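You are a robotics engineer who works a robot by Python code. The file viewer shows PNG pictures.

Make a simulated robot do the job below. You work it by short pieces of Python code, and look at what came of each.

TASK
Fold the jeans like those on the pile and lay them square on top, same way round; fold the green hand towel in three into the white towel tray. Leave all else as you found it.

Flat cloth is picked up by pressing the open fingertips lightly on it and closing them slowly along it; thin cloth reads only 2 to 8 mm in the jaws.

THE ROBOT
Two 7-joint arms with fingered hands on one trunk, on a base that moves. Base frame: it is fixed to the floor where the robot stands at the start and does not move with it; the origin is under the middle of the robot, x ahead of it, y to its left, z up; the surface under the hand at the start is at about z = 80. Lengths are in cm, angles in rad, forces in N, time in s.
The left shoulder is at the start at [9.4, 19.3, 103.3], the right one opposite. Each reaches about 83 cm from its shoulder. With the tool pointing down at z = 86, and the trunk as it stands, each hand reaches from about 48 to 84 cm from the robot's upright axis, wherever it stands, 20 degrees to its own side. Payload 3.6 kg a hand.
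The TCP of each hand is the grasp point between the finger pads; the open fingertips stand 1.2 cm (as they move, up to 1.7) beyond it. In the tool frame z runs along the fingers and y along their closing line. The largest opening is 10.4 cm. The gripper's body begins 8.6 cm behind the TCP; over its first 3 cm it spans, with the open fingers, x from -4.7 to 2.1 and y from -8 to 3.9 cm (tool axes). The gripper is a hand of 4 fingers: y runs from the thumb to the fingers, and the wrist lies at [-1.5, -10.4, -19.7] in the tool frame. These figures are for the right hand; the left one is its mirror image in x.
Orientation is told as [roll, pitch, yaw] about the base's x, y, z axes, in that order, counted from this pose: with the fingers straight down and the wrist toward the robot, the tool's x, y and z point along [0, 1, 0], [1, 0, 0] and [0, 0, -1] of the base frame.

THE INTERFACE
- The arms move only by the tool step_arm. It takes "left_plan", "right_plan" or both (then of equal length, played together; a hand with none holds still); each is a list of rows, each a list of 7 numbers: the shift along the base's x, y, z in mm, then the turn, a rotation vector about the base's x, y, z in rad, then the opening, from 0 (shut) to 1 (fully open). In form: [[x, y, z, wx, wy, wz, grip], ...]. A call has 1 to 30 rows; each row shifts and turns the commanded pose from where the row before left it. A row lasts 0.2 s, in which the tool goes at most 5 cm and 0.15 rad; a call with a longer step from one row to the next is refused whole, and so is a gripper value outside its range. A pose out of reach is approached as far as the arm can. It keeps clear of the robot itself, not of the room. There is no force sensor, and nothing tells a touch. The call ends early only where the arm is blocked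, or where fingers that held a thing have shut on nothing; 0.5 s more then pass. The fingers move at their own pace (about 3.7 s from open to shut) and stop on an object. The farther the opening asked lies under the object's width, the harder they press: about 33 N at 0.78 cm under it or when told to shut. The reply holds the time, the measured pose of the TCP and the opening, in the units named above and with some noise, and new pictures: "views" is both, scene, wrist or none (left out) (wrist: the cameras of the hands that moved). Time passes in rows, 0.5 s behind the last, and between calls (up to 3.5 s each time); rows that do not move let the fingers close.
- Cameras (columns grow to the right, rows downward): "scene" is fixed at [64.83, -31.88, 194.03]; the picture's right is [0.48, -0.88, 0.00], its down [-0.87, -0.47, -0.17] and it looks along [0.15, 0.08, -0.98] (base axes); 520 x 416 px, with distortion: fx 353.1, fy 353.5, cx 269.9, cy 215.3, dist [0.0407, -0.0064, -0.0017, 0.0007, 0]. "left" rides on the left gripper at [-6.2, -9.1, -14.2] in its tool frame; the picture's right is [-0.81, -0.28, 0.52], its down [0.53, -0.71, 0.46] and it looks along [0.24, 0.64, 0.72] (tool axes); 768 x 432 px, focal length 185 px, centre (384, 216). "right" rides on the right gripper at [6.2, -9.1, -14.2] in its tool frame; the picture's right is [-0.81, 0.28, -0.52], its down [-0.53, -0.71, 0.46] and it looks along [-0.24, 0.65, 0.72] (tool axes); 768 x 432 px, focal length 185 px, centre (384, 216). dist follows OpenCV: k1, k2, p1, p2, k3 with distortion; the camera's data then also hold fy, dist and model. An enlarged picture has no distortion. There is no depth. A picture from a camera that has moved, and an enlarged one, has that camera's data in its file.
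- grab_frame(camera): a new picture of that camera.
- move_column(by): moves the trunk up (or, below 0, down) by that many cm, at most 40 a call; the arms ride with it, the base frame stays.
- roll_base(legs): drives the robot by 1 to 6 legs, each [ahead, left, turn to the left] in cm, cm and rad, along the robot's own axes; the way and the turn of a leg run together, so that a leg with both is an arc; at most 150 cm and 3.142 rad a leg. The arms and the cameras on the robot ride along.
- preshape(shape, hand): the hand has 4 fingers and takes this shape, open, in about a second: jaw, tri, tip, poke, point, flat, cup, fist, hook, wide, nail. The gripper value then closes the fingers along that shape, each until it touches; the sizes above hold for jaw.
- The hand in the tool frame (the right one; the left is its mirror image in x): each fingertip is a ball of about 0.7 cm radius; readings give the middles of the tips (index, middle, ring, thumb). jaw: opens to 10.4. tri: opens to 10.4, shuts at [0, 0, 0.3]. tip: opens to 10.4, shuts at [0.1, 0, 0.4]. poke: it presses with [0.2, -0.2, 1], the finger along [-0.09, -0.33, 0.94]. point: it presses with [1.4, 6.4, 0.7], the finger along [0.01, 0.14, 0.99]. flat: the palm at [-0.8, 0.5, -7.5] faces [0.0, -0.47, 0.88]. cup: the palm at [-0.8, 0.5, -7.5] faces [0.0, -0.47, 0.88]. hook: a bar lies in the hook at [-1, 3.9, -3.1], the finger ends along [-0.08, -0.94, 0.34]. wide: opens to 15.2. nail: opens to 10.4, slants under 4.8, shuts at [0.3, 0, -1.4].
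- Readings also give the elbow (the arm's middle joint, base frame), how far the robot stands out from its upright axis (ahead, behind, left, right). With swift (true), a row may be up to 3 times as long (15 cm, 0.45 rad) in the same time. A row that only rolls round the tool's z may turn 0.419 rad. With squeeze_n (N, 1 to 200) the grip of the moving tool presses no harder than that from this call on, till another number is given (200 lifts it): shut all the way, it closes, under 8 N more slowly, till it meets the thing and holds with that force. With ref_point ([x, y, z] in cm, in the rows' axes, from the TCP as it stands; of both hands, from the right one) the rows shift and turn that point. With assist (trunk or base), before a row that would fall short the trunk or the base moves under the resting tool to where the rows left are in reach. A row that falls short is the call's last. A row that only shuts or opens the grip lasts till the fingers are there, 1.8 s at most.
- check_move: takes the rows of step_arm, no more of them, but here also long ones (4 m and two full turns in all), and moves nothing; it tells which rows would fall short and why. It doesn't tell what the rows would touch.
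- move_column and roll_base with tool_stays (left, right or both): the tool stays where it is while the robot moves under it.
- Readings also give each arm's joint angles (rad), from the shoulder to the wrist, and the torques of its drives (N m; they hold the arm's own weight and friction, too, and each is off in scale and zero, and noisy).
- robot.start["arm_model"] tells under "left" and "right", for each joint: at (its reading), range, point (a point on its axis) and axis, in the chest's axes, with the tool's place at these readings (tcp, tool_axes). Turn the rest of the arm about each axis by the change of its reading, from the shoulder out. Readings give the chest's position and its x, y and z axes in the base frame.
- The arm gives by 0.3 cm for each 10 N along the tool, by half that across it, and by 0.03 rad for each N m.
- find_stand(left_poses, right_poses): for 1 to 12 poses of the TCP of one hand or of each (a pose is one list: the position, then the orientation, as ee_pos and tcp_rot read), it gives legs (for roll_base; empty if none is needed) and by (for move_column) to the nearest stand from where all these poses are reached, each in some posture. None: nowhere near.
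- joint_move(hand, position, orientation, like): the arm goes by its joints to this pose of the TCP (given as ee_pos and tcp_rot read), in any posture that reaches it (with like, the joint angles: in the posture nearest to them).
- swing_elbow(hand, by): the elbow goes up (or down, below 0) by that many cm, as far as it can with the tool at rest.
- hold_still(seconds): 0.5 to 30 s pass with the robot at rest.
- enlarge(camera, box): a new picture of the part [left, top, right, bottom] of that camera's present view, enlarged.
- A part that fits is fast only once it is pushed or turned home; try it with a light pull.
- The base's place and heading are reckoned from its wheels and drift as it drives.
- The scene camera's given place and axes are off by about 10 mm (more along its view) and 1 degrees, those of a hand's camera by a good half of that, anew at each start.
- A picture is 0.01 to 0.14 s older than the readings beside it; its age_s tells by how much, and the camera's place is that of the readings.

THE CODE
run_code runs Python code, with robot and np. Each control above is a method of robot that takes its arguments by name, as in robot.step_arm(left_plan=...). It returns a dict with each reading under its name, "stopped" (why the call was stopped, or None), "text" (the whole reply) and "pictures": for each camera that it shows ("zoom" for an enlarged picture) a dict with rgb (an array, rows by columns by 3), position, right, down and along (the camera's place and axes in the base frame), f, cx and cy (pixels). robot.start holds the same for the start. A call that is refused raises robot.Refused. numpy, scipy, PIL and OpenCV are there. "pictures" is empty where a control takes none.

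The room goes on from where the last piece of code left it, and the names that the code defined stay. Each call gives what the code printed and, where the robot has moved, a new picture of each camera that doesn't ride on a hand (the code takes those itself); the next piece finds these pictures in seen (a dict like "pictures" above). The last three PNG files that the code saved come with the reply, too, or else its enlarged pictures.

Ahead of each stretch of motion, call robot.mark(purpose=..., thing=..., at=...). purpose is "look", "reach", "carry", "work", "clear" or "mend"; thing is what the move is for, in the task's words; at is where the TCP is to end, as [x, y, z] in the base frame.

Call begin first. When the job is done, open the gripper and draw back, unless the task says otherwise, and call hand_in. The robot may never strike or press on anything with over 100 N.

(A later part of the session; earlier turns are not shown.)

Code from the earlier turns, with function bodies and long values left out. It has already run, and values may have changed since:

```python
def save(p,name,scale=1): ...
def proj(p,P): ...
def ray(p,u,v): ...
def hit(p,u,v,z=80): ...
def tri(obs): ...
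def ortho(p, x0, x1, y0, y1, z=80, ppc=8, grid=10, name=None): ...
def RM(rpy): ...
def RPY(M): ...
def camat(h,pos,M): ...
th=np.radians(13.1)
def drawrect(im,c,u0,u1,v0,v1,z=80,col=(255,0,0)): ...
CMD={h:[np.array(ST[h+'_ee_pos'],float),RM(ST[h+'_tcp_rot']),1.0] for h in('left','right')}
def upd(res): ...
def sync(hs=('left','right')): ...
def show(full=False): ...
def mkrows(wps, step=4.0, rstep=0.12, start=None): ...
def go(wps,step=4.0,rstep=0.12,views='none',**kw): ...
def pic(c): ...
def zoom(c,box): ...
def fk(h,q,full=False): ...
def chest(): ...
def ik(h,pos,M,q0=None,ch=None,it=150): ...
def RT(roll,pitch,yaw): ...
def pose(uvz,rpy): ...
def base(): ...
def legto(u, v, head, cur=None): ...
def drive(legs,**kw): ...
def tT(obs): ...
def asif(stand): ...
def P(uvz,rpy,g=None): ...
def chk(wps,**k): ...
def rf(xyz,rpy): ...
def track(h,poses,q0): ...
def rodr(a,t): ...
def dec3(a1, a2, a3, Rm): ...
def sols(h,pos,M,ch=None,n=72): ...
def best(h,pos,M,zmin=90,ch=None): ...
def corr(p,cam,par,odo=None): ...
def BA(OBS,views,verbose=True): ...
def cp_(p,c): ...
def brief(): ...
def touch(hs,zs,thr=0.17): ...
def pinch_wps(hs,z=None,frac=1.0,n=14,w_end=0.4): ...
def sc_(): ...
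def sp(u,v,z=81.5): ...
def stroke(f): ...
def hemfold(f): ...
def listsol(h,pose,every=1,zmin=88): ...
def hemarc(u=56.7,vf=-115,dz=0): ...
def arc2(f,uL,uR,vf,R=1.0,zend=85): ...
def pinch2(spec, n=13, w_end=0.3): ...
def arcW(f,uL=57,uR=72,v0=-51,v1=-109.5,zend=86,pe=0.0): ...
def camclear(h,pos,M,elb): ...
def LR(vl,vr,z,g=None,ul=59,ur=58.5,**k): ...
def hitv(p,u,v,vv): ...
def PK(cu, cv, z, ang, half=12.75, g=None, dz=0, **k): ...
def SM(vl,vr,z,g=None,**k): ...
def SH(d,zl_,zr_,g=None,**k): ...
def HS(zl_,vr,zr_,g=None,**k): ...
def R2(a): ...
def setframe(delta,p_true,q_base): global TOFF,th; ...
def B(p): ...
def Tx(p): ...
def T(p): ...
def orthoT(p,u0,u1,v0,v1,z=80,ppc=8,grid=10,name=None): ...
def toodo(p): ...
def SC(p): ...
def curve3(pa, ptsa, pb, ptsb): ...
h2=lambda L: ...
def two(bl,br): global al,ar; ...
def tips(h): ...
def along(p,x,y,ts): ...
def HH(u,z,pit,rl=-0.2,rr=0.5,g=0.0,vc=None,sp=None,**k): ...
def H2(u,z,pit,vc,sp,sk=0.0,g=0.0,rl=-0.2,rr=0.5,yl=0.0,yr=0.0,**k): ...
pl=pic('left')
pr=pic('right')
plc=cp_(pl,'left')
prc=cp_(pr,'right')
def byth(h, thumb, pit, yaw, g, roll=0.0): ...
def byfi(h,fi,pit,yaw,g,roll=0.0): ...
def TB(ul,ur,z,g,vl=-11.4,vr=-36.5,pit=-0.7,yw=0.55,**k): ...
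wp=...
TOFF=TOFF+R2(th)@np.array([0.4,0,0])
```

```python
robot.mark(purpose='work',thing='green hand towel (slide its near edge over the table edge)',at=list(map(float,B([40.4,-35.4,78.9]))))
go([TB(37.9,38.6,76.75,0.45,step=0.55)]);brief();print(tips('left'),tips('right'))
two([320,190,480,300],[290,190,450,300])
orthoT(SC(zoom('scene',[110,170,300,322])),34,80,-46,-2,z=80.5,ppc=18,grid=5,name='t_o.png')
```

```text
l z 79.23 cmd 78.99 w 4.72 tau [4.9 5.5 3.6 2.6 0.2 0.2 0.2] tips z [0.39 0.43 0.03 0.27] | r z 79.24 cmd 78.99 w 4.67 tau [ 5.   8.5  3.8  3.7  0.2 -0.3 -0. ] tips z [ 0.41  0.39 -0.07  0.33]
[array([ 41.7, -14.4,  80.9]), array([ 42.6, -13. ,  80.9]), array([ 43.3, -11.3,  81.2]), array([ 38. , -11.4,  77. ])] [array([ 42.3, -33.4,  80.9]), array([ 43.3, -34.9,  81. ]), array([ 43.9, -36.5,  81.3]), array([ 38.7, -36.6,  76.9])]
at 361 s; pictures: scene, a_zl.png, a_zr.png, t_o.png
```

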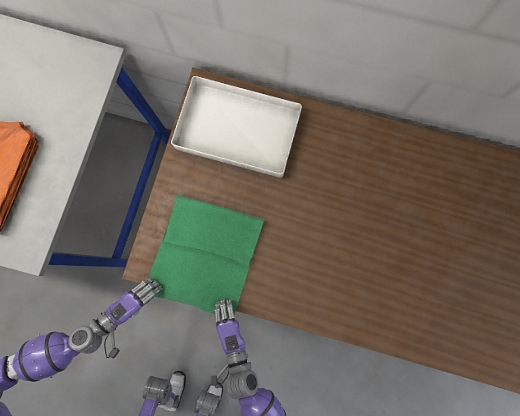

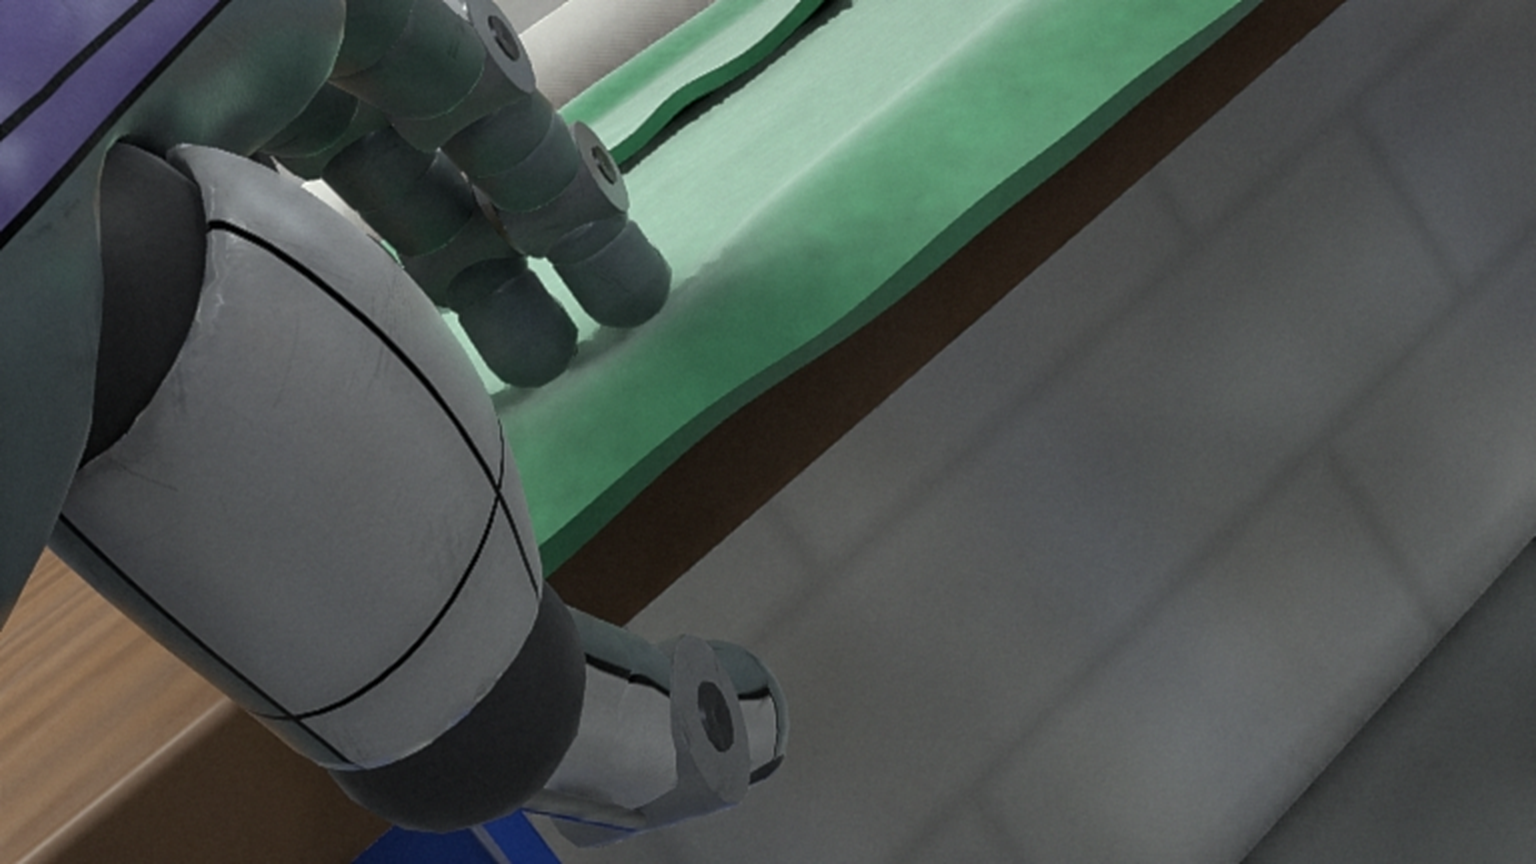

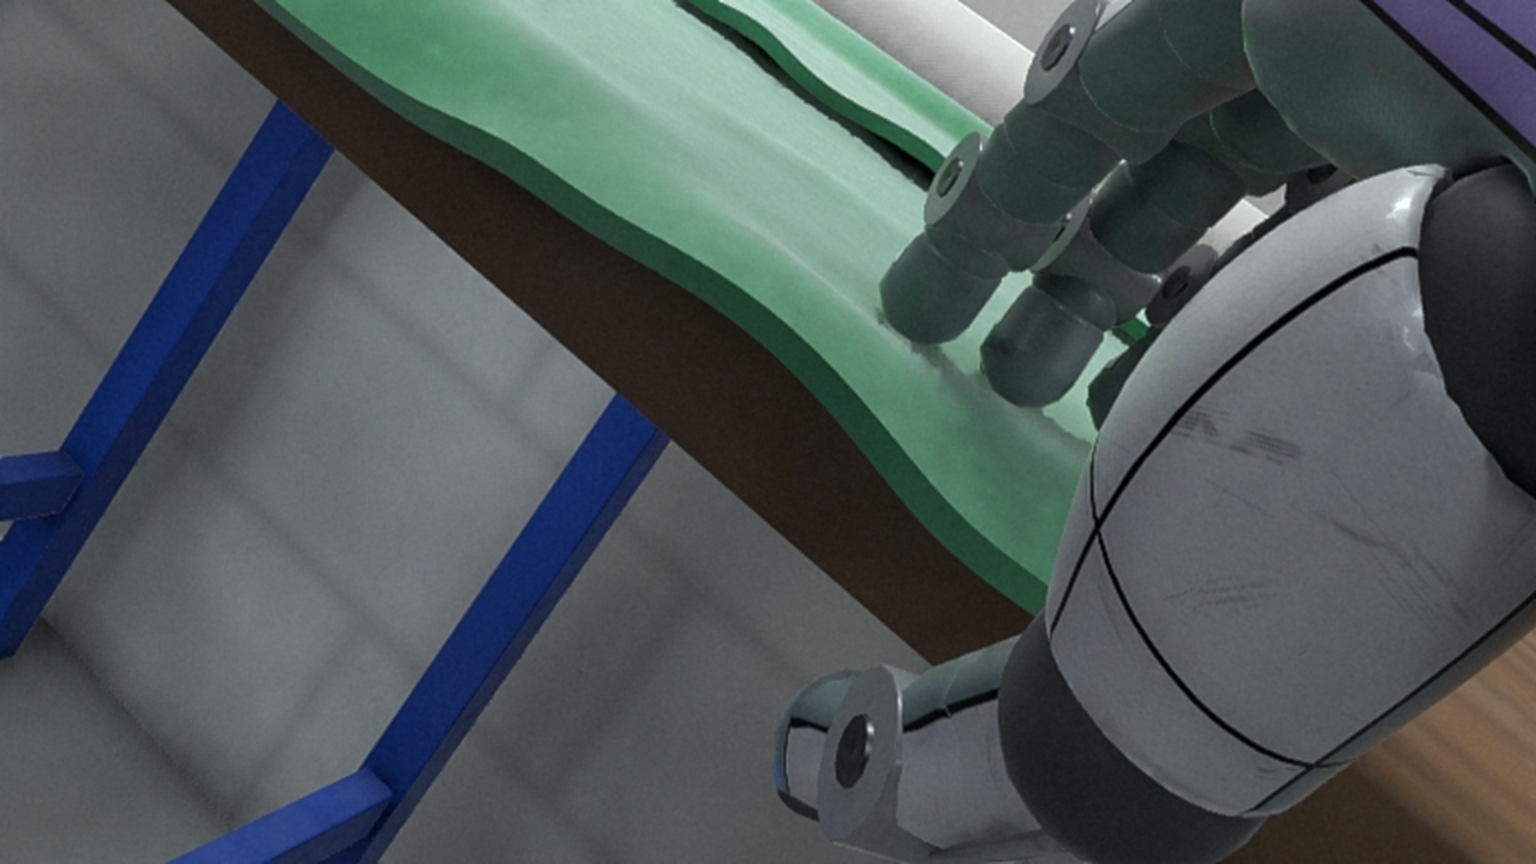

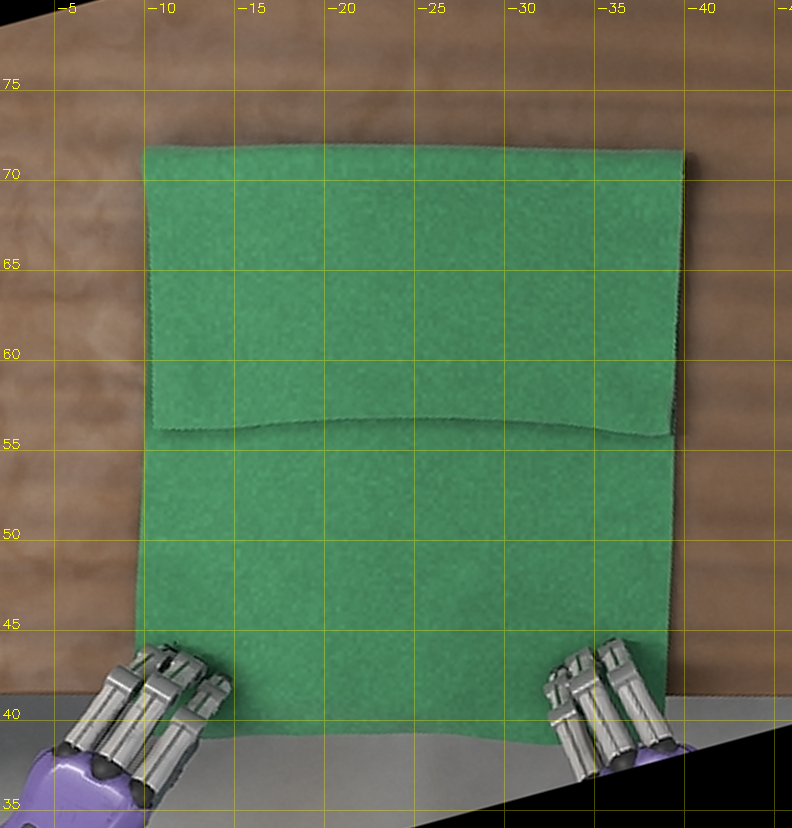

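```python
robot.mark(purpose='reach',thing='green hand towel (near corners)',at=list(map(float,B([41.2,-36.2,82]))))
kw=dict(vl=-11.6,vr=-36.7)
go([TB(38.3,38.8,77.5,0.45,n=1,**kw),TB(40.3,40.3,77.7,0.45,step=1.0,**kw),TB(40.35,40.3,80.4,0.3,n=4,**kw),TB(40.7,40.5,81.4,0.0,n=6,**kw),TB(40.7,40.5,81.4,0.0,n=3,**kw)]);brief();print(tips('left'),tips('right'))
two([320,190,480,300],[290,190,450,300])
orthoT(SC(zoom('scene',[110,170,300,322])),34,80,-46,-2,z=80.5,ppc=18,grid=5,name='t_o.png')
```

```text
l z 82.16 cmd 82.13 w 0.00 tau [ 9.2  3.8  8.4  2.6 -0.3  0.5  0.1] tips z [0.4  0.57 0.1  0.36] | r z 82.13 cmd 82.13 w 0.00 tau [ 8.   7.2  6.9  5.2 -0.3  0.8  0.1] tips z [ 0.6   0.52 -0.03  0.35]
[array([ 41.2, -12.7,  82.1]), array([ 42.1, -11.3,  81.9]), array([42.6, -9.5, 82. ]), array([ 40.6, -11.6,  81.2])] [array([ 41.1, -35.5,  82. ]), array([ 42.2, -37.2,  82.1]), array([ 42.3, -38.8,  82.1]), array([ 40.6, -36.7,  81.4])]
at 365 s; pictures: scene, a_zl.png, a_zr.png, t_o.png
```

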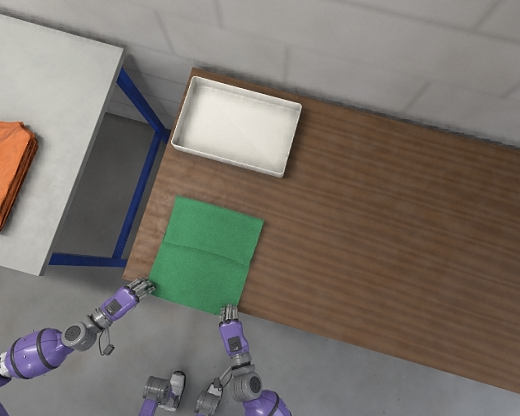

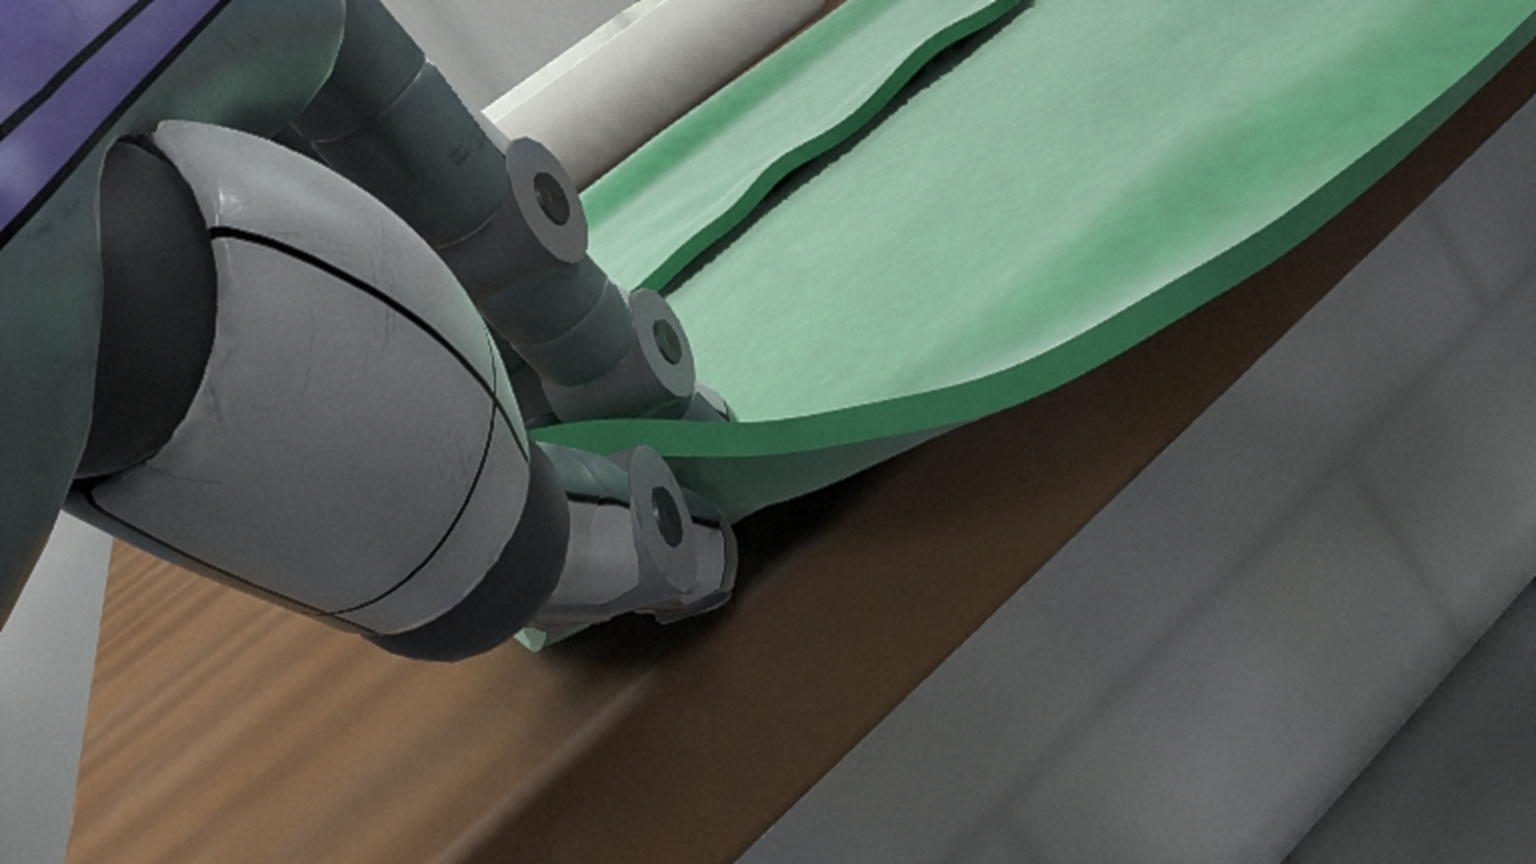

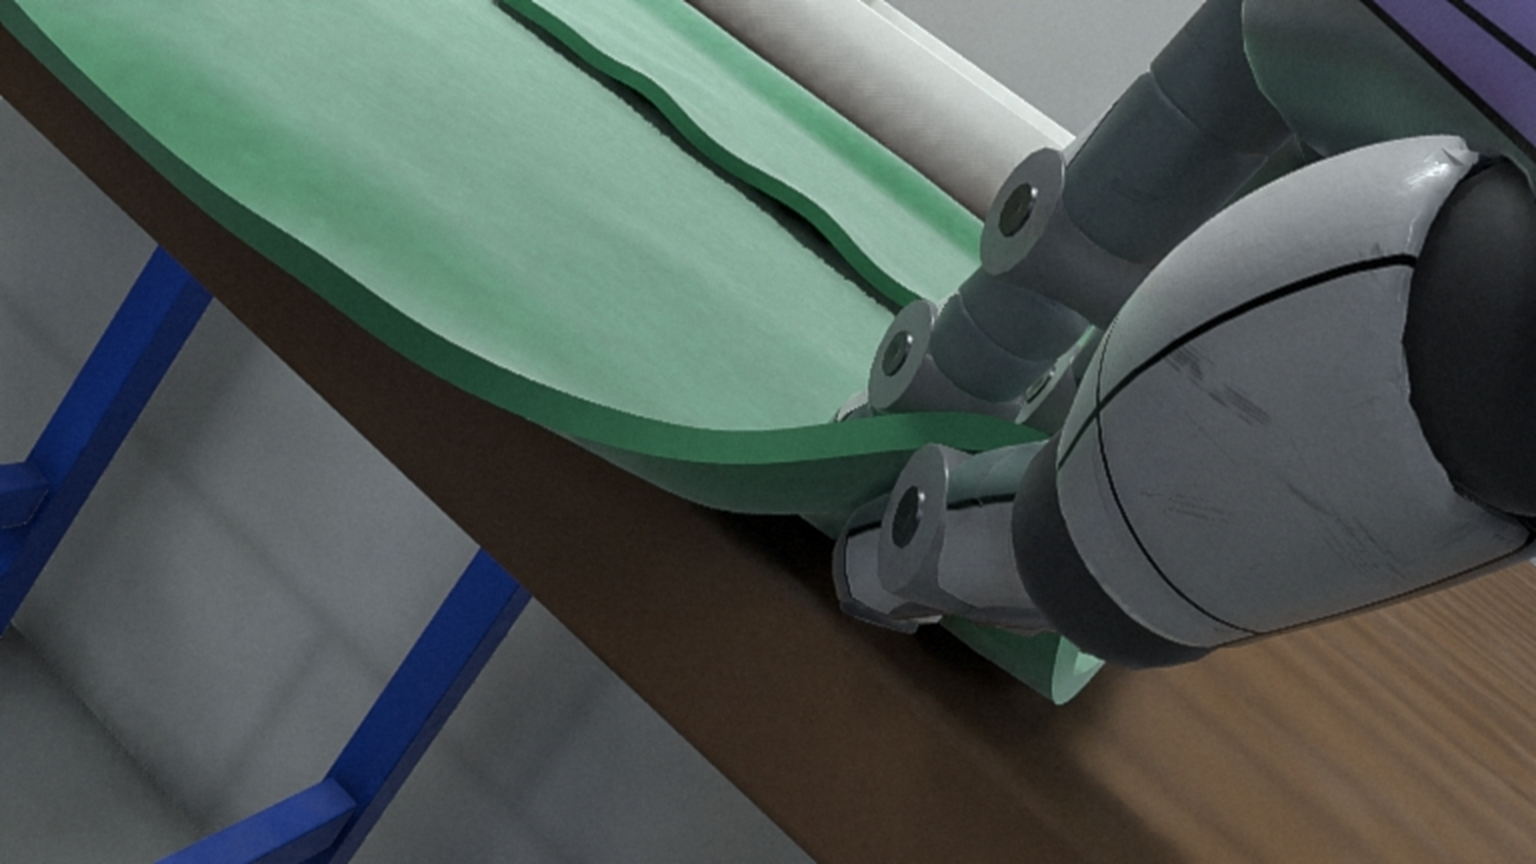

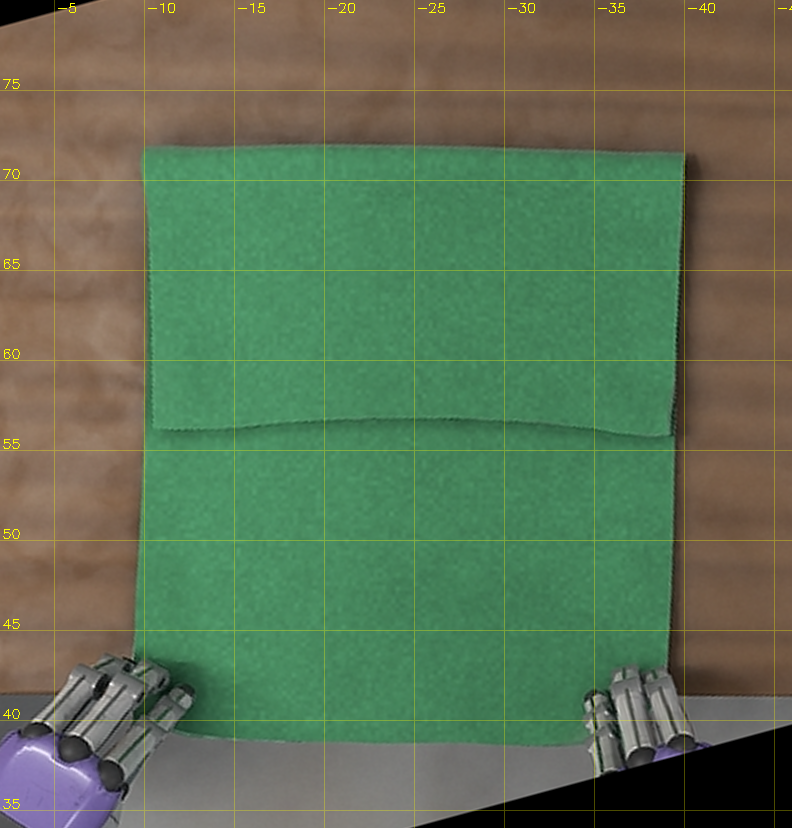

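```python
print(T(CMD['left'][0]),T(CMD['right'][0]))
f=asif((8,-26.5))
for u,z,p,r in((66,88.5,-0.15,0.45),(67.8,83.2,0.25,0.45),(71,82,0.3,0.0),(71,82,0.5,0.0),(71,82,0.4,0.3)):
    print(u,z,p,r,best('right',*f([u,-37,z],[r,p,0])[:2]).split('|')[1])
wp=[H2(42.0,85.5,-0.55,-24.2,24.6,0,rl=-0.15,rr=0.15,yl=-0.35,yr=0.35),H2(44.3,88.6,-0.15,-24.3,24.5,0,rl=-0.45,rr=0.45)]
c=chk(wp)
if 'every row' in c['text']:
    robot.mark(purpose='work',thing='green hand towel (second fold)',at=list(map(float,B([67.8,-37,83.2]))))
    go(wp,step=1.6);show(True)
    pl=pic('left');save(pl,'a_l.png',2)
    orthoT(SC(zoom('scene',[110,170,300,322])),34,80,-46,-2,z=80.5,ppc=18,grid=5,name='t_o.png')
```

```text
[ 41.  -11.8  82.1] [ 40.8 -36.5  82.1]
66 88.5 -0.15 0.45  -1: m0.46 q[ 2.41  0.99 -1.81  2.05  0.98 -0.77  1.48] ez107
67.8 83.2 0.25 0.45  -1: m0.86 q[ 2.09  0.81 -1.44  1.66  1.42 -1.07  1.05] ez101
71 82 0.3 0.0  -1: m0.70 q[ 2.27  0.51 -1.65  1.36  1.37 -1.31  0.89] ez105
71 82 0.5 0.0  -1: m0.64 q[ 2.33  0.37 -1.79  1.06  1.67 -1.36  0.69] ez106
71 82 0.4 0.3  -1: m0.77 q[ 2.17  0.59 -1.53  1.29  1.55 -1.23  0.85] ez103
every row is in reach
left T [ 44.3 -12.2  88.6] pos [42.89, -1.02, 88.6] rot [-0.449, -0.148, 0.248] w 0.0 err [ 0.02 -0.1   0.  ] elb [12.2 18.6 98.2]
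   q [1.838, 1.042, -1.101, 2.032, 1.033, -0.99, 1.14] tau [13.31, 1.34, 9.41, 0.06, -0.34, 0.86, 0.09]
right T [ 44.3 -36.5  88.6] pos [48.93, -24.63, 88.55] rot [0.454, -0.147, 0.25] w 0.0 err [ 0.01  0.03 -0.05] elb [ 15.2 -64.   87.7]
   q [1.435, 0.688, -0.541, 2.047, 0.822, -1.377, 0.969] tau [12.53, 3.91, 6.76, 3.71, -0.35, 0.63, 0.12]
base [-9.98, -29.34, 0.257] [-13.9 -26.5] trunk [-26.1, 27.5] chest [ -6.4 -26.3 104.5] out [63.0, 29.0, 52.0, 46.0] stopped None t 366.8
at 367 s; pictures: scene, a_l.png, t_o.png
```

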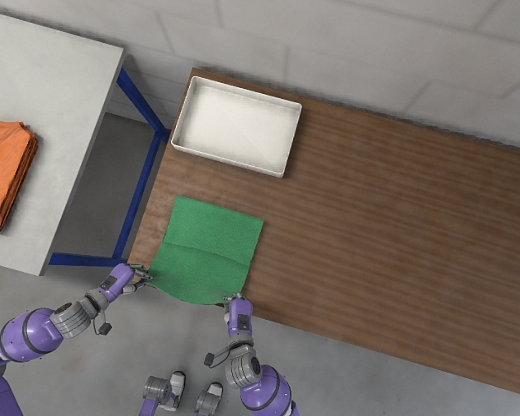

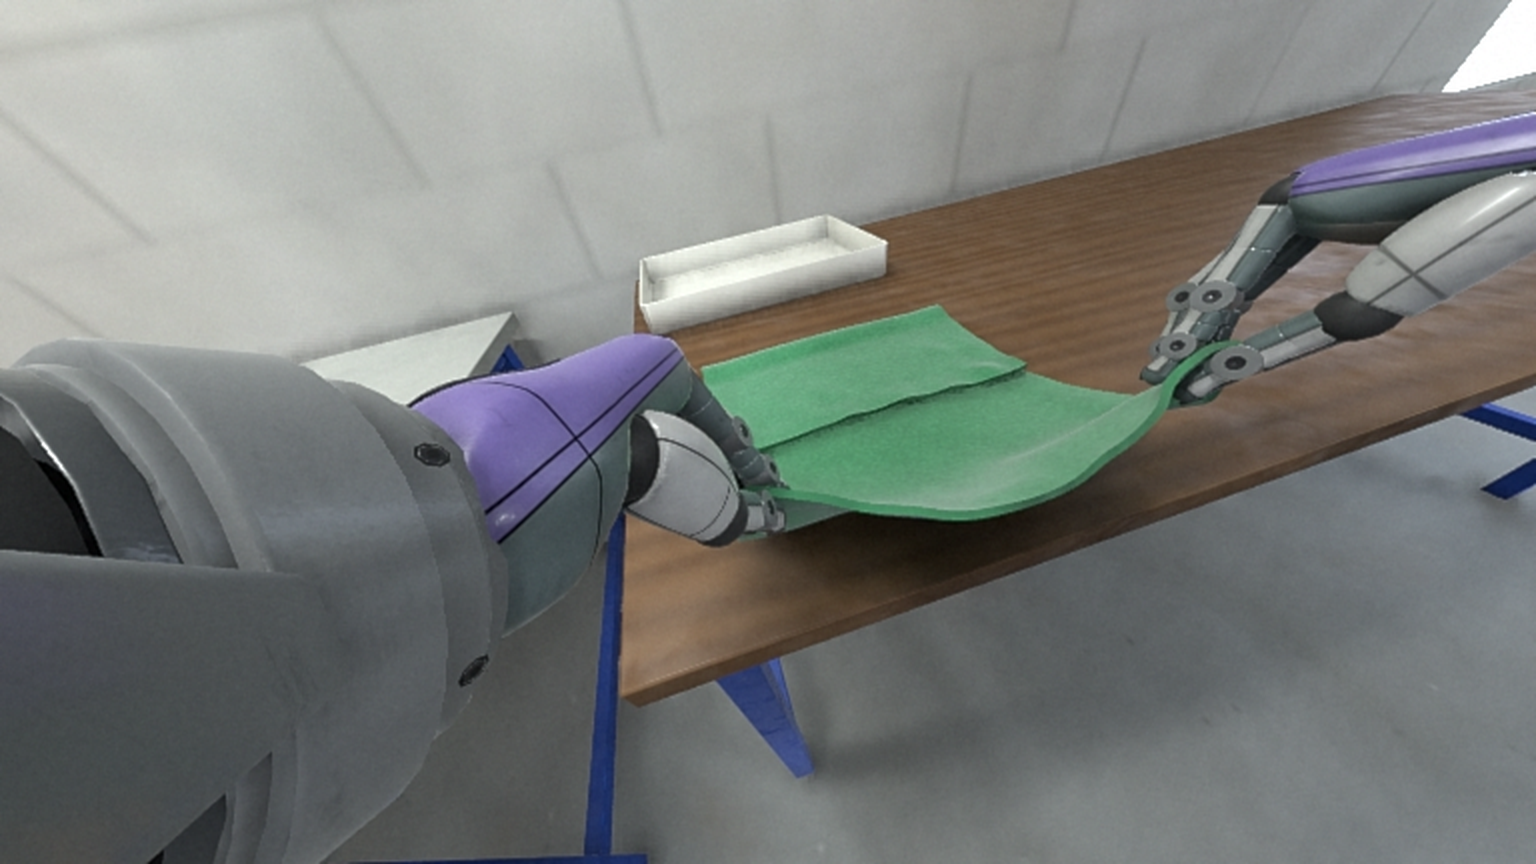

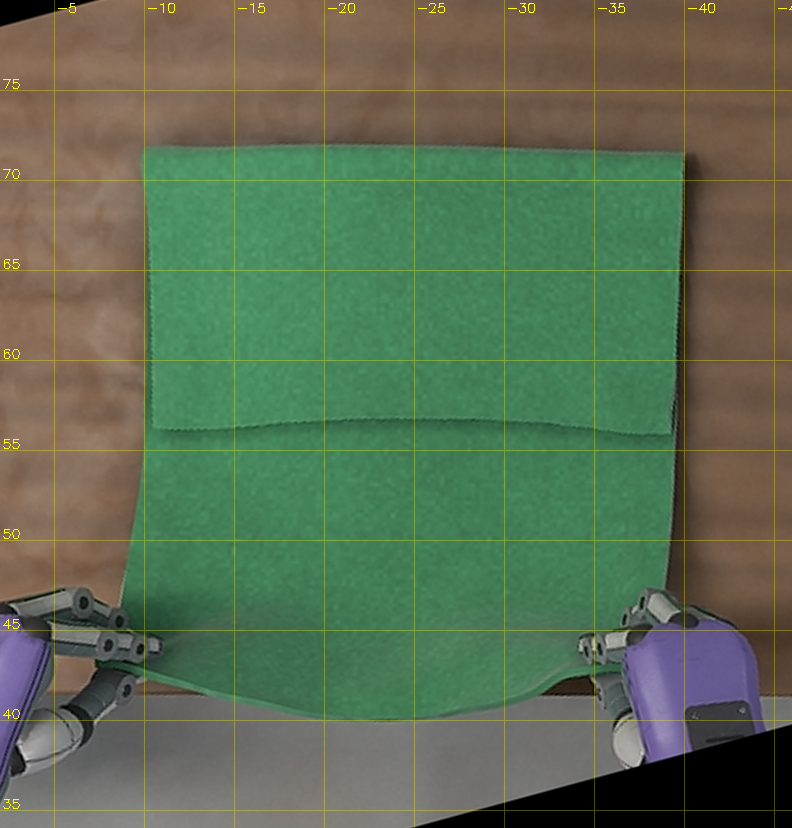

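```python
go([H2(45.0,89.2,-0.05,-24.4,25.2,0,rl=-0.45,rr=0.45)],step=1.0)
upd(robot.swing_elbow(hand='right',by=11));show(True)
lg=legto(6.3,-26.9,base()[2]);print(lg)
drive([lg]);CMD['left'][2]=0.0;CMD['right'][2]=0.0;show(True)
pl=pic('left');pr=pic('right');save(pl,'a_l.png',2);save(pr,'a_r.png',2)
orthoT(SC(zoom('scene',[110,170,300,322])),34,80,-46,-2,z=80.8,ppc=18,grid=5,name='t_o.png')
```

```text
left T [ 45.  -11.9  89.2] pos [43.49, -0.58, 89.21] rot [-0.45, -0.051, 0.255] w 0.0 err [ 0.01 -0.07  0.01] elb [13.6 17.8 98.7]
   q [1.892, 0.993, -1.098, 1.932, 1.166, -1.075, 1.073] tau [13.11, 0.99, 9.56, -0.42, -0.27, 0.99, 0.15]
right T [ 45.  -37.   89.2] pos [49.68, -24.91, 89.2] rot [0.449, -0.051, 0.251] w 0.0 err [-0.03  0.02  0.  ] elb [ 15.8 -68.9  99.9]
   q [1.988, 0.935, -1.22, 1.951, 1.114, -1.068, 1.197] tau [12.23, 2.28, 9.2, 1.15, -0.22, 0.62, -0.03]
base [-9.98, -29.34, 0.257] [-13.9 -26.5] trunk [-26.1, 27.5] chest [ -6.4 -26.3 104.5] out [64.0, 29.0, 51.0, 50.0] stopped None t 369.4
[20.226914350605973, -0.5175553406711577, 0.0]
left T [ 65.1 -12.3  89.2] pos [63.08, 3.94, 89.17] rot [-0.45, -0.051, 0.257] w 0.0 err [0. 0. 0.] elb [33.8 17.3 98.7]
   q [1.892, 0.991, -1.098, 1.93, 1.166, -1.073, 1.073] tau [13.08, 1.24, 9.34, -0.08, -0.16, 0.95, 0.1]
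right T [ 65.1 -37.4  89.2] pos [69.25, -20.4, 89.16] rot [0.449, -0.049, 0.253] w 0.0 err [0. 0. 0.] elb [ 35.9 -69.4  99.8]
   q [1.984, 0.934, -1.216, 1.95, 1.115, -1.072, 1.194] tau [12.24, 2.21, 9.0, 0.91, -0.3, 0.62, 0.01]
base [9.1, -24.82, 0.257] [  5.7 -26.9] trunk [-26.1, 27.5] chest [ 13.6 -26.8 104.5] out [64.0, 29.0, 51.0, 50.0] stopped None t 371.4
at 371 s; pictures: scene, a_l.png, a_r.png, t_o.png
```

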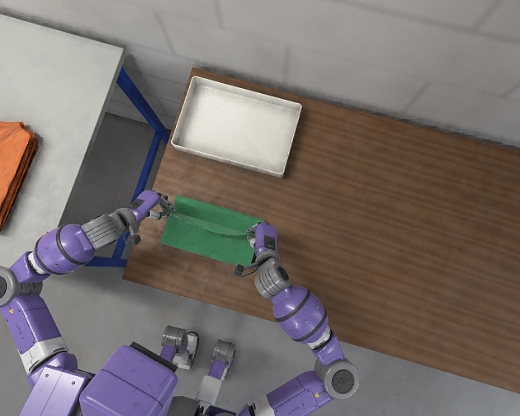

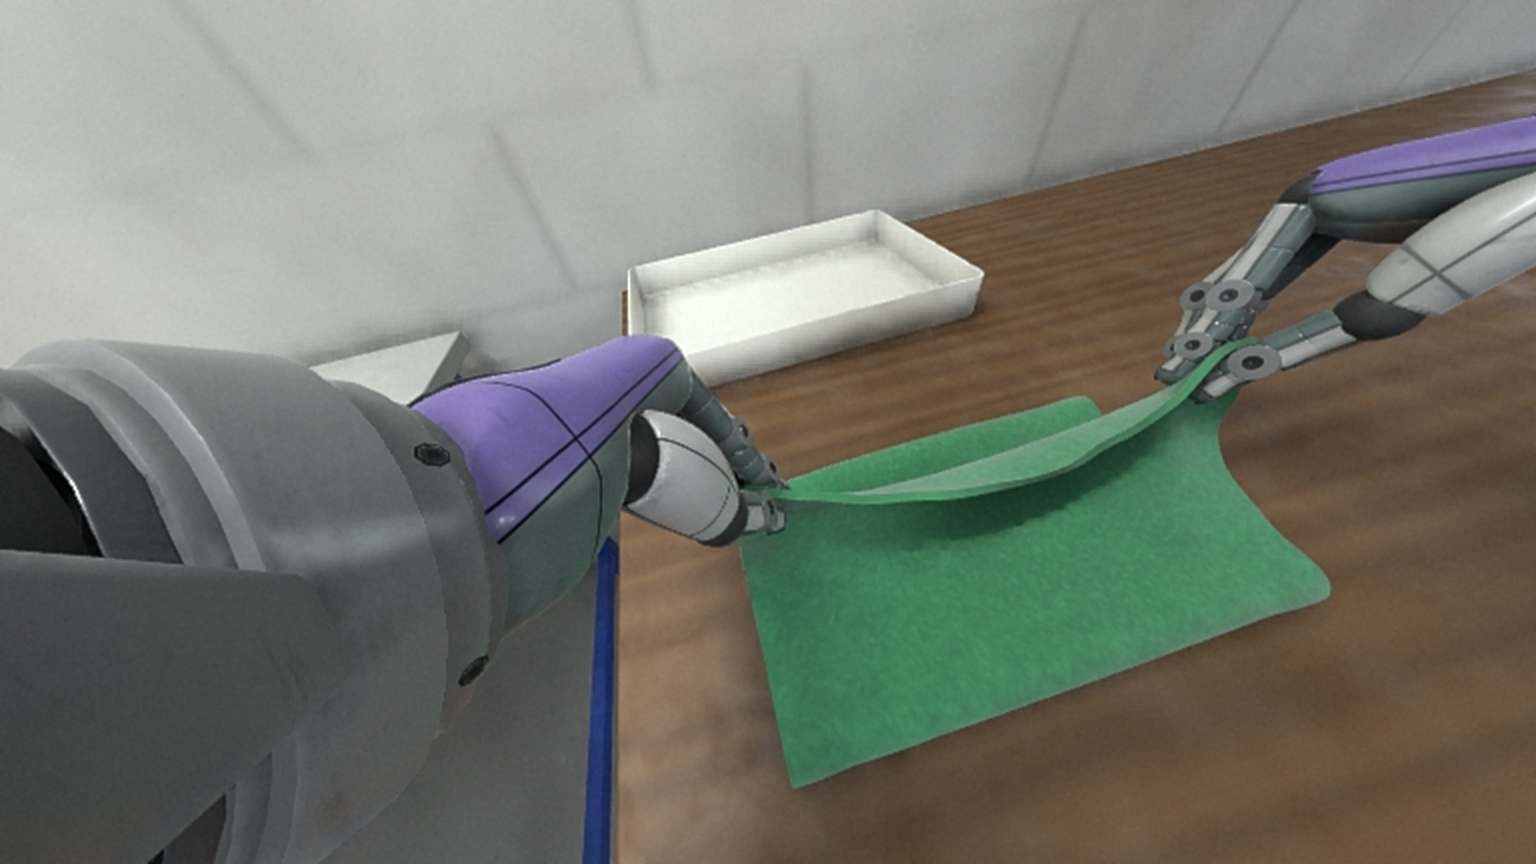

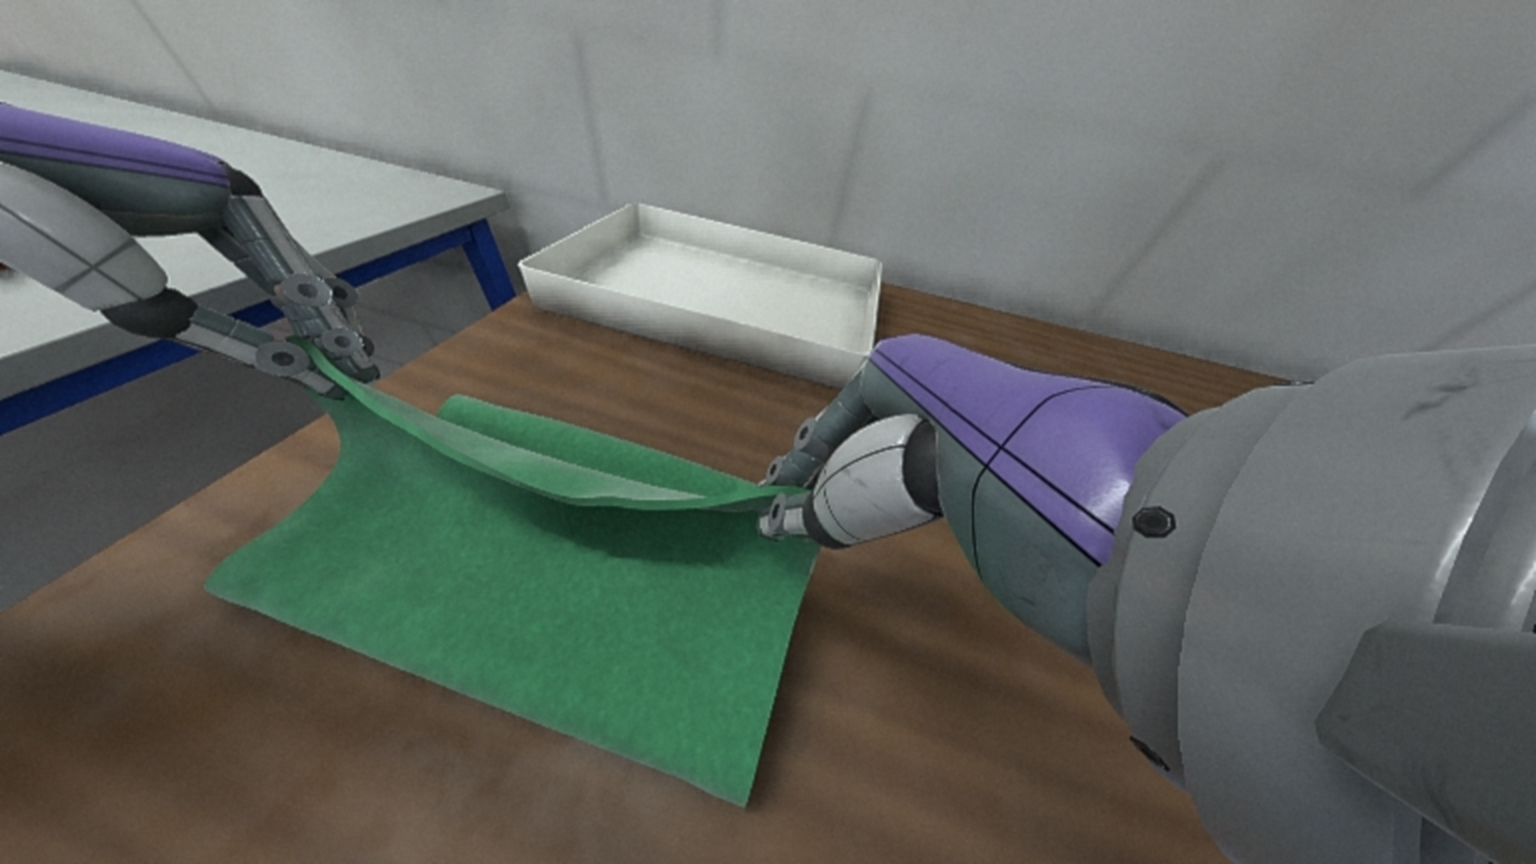

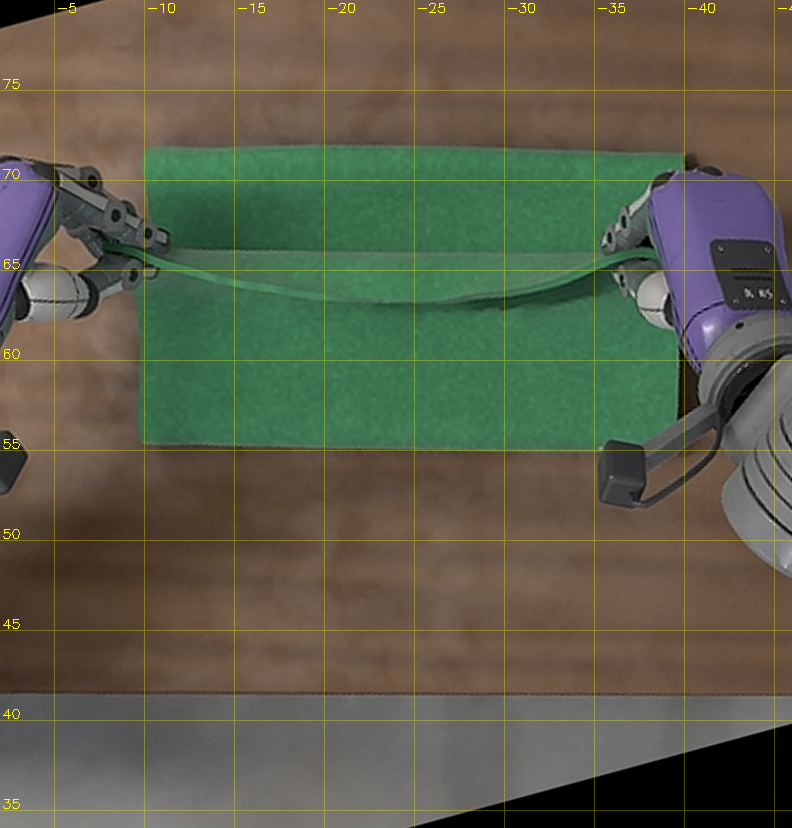

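```python
wp=[H2(66.4,87.8,0.25,-24.9,25.2,-0.01,rl=-0.42,rr=0.42),H2(67.4,85.5,0.55,-24.9,25.2,-0.01,rl=-0.4,rr=0.4)]
c=chk(wp+[H2(68.4,83,0.55,-24.9,25.2,-0.01,rl=-0.4,rr=0.4),H2(73,83,0.55,-24.9,25.2,-0.01,rl=-0.3,rr=0.3,g=0.4)])
if 'every row' in c['text']:
    go(wp,step=1.0,rstep=0.1);show(True)
    pl=pic('left');pr=pic('right');save(pl,'a_l.png',2);save(pr,'a_r.png',2)
    orthoT(SC(zoom('scene',[110,170,300,322])),44,80,-46,-2,z=81.5,ppc=18,grid=5,name='t_o.png')
```

```text
every row is in reach
left T [ 67.5 -12.3  85.6] pos [65.42, 4.61, 85.56] rot [-0.398, 0.552, 0.248] w 0.0 err [-0.02  0.04  0.06] elb [ 42.    8.3 100. ]
   q [2.035, 0.609, -1.159, 1.192, 1.529, -1.536, 0.764] tau [17.57, -0.1, 7.27, 1.09, 0.26, 0.21, 0.04]
right T [ 67.2 -37.5  85.6] pos [71.35, -19.93, 85.6] rot [0.398, 0.548, 0.25] w 0.0 err [-0.07 -0.02  0.1 ] elb [ 42.8 -60.9 100.7]
   q [2.073, 0.586, -1.244, 1.246, 1.56, -1.482, 0.864] tau [16.47, 1.45, 7.58, 1.99, 0.09, 0.35, 0.01]
base [9.75, -24.74, 0.253] [  6.3 -26.9] trunk [-26.1, 27.5] chest [ 13.6 -26.8 104.5] out [70.0, 29.0, 42.0, 42.0] stopped None t 373.5
at 374 s; pictures: scene, a_l.png, a_r.png, t_o.png
```

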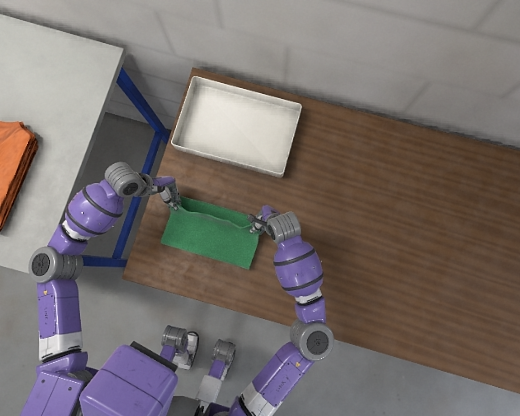

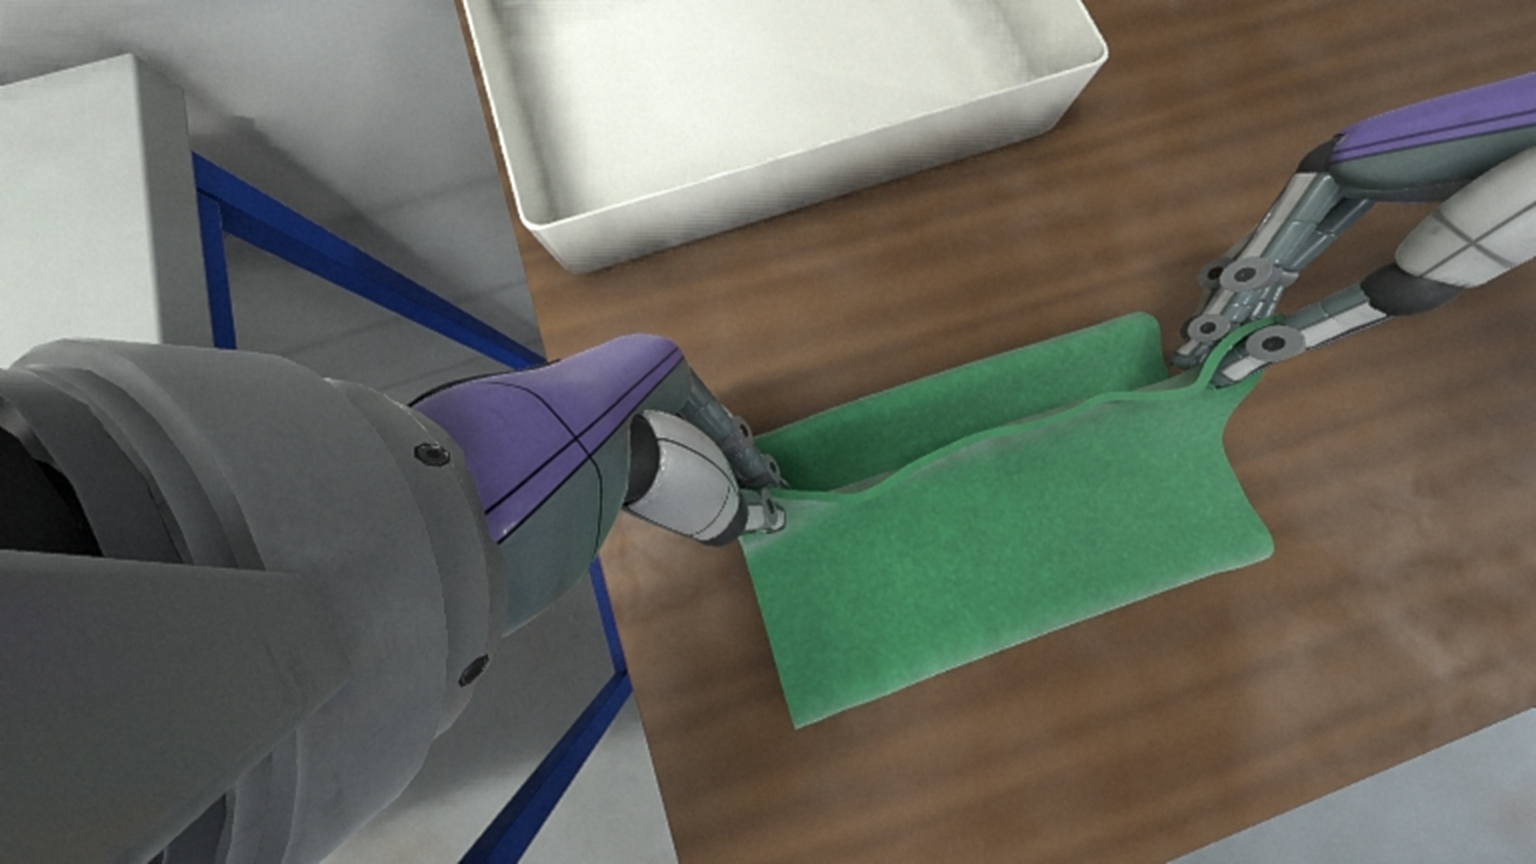

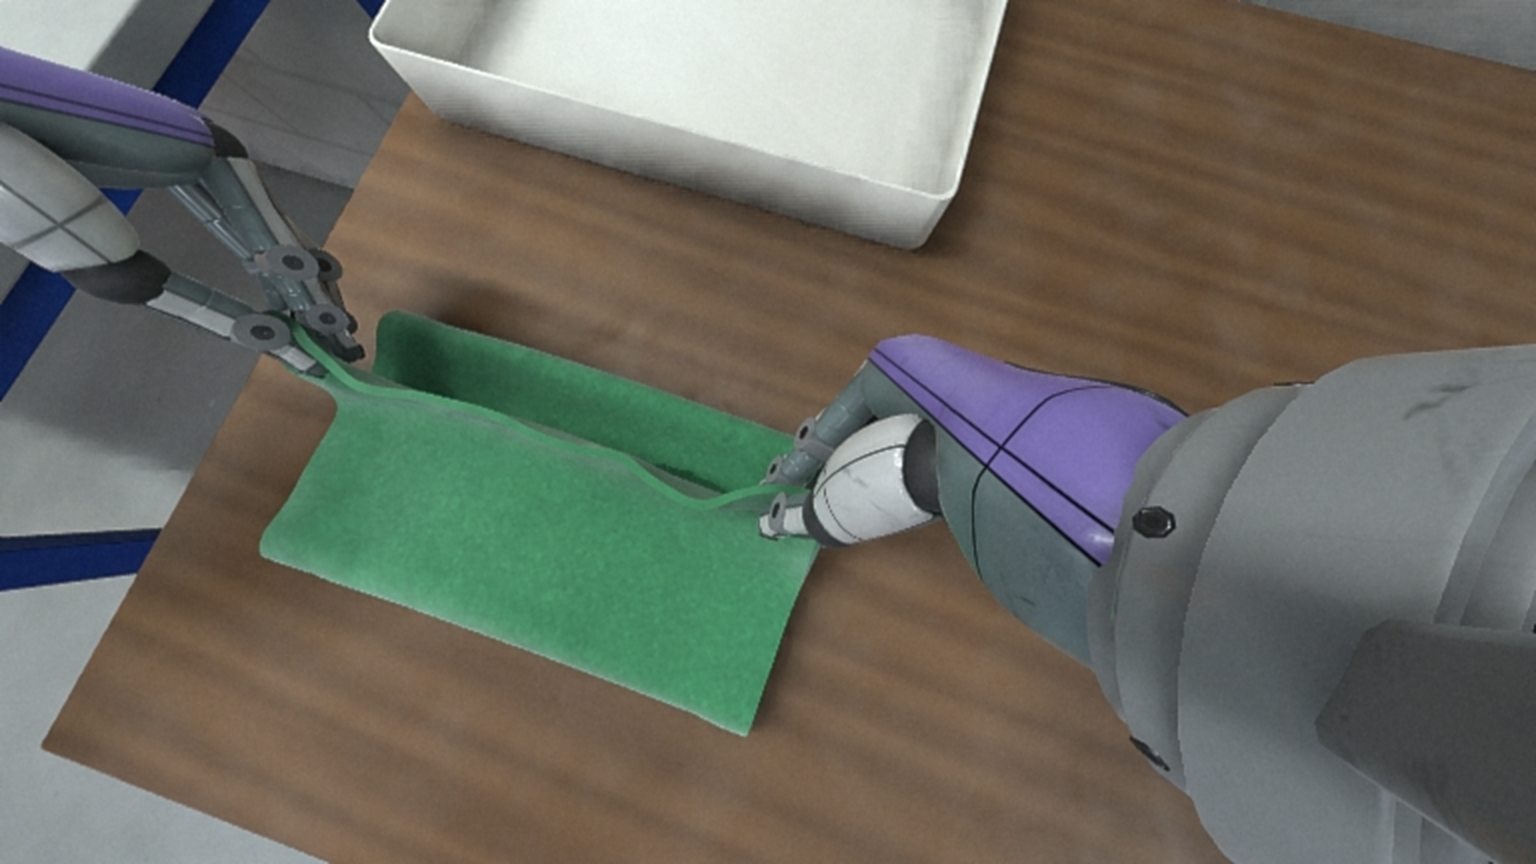

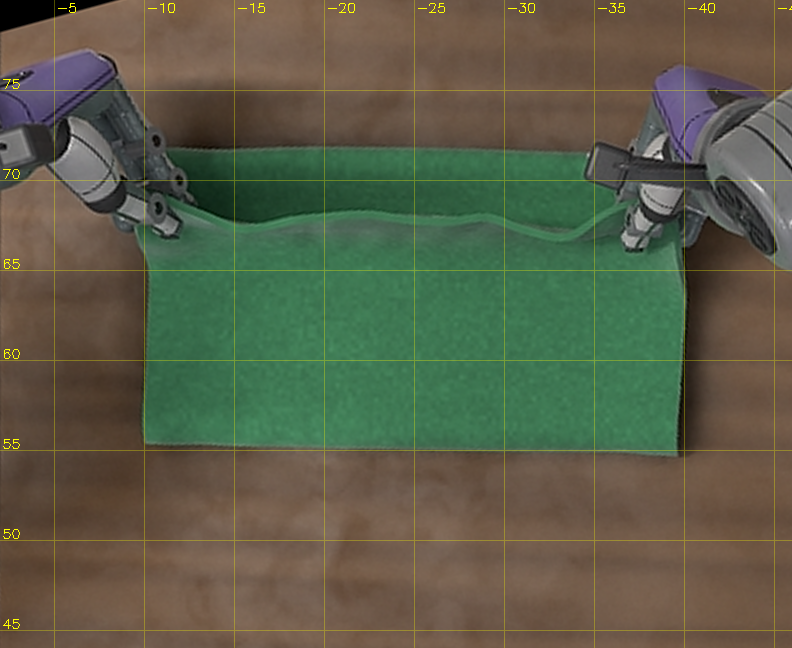

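```python
def FB(ul,ur,z,g,pit,roll=0.0,vl=-12.6,vr=-37.3,**k):
    return dict(left=byfi('left',[ul,vl,z],pit,0,g,-roll),right=byfi('right',[ur,vr,z],pit,0,g,roll),**k)
wp=[H2(68.7,83.8,0.58,-24.9,25.2,-0.01,rl=-0.3,rr=0.3,step=0.8),FB(71.3,71.0,83.0,0.25,0.5,0.25,n=5),FB(74.3,74.0,82.7,0.52,0.33,0.1,n=6)]
c=chk(wp)
if 'every row' in c['text']:
    go(wp[:1])
    robot.mark(purpose='clear',thing='green hand towel (near corners)',at=list(map(float,wp[2]['right'][0])))
    go(wp[1:]);show(True);print(tips('left'),tips('right'))
    pl=pic('left');pr=pic('right');save(pl,'a_l.png',2);save(pr,'a_r.png',2)
    orthoT(SC(zoom('scene',[110,170,300,322])),44,80,-46,-2,z=81.5,ppc=18,grid=5,name='t_o.png')
```

```text
every row is in reach
left T [ 71.3 -12.5  84.3] pos [69.15, 5.27, 84.27] rot [-0.103, 0.33, 0.251] w 5.21 err [0.08 0.04 0.09] elb [ 43.4   6.  101.5]
   q [2.112, 0.531, -1.309, 1.213, 1.293, -1.442, 0.7] tau [18.22, 0.33, 8.42, 0.5, -0.15, 0.58, 0.15]
right T [ 71.  -37.4  84.2] pos [74.98, -18.87, 84.2] rot [0.101, 0.328, 0.246] w 5.17 err [ 0.08 -0.02  0.02] elb [ 44.4 -58.  102.5]
   q [2.157, 0.489, -1.396, 1.234, 1.326, -1.412, 0.794] tau [16.7, 0.37, 8.0, 1.12, -0.05, 0.37, 0.0]
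base [9.75, -24.74, 0.253] [  6.3 -26.9] trunk [-26.1, 27.5] chest [ 13.7 -26.8 104.5] out [73.0, 29.0, 40.0, 39.0] stopped None t 377.7
[array([ 74.4, -13.2,  82.9]), array([ 74.4, -11.5,  82.7]), array([74.5, -9.8, 82.7]), array([ 67.9, -12.4,  85.1])] [array([ 74.1, -36.7,  82.8]), array([ 74.2, -38.4,  82.6]), array([ 74.2, -40.2,  82.8]), array([ 67.5, -37.5,  85.1])]
at 378 s; pictures: scene, a_l.png, a_r.png, t_o.png
```

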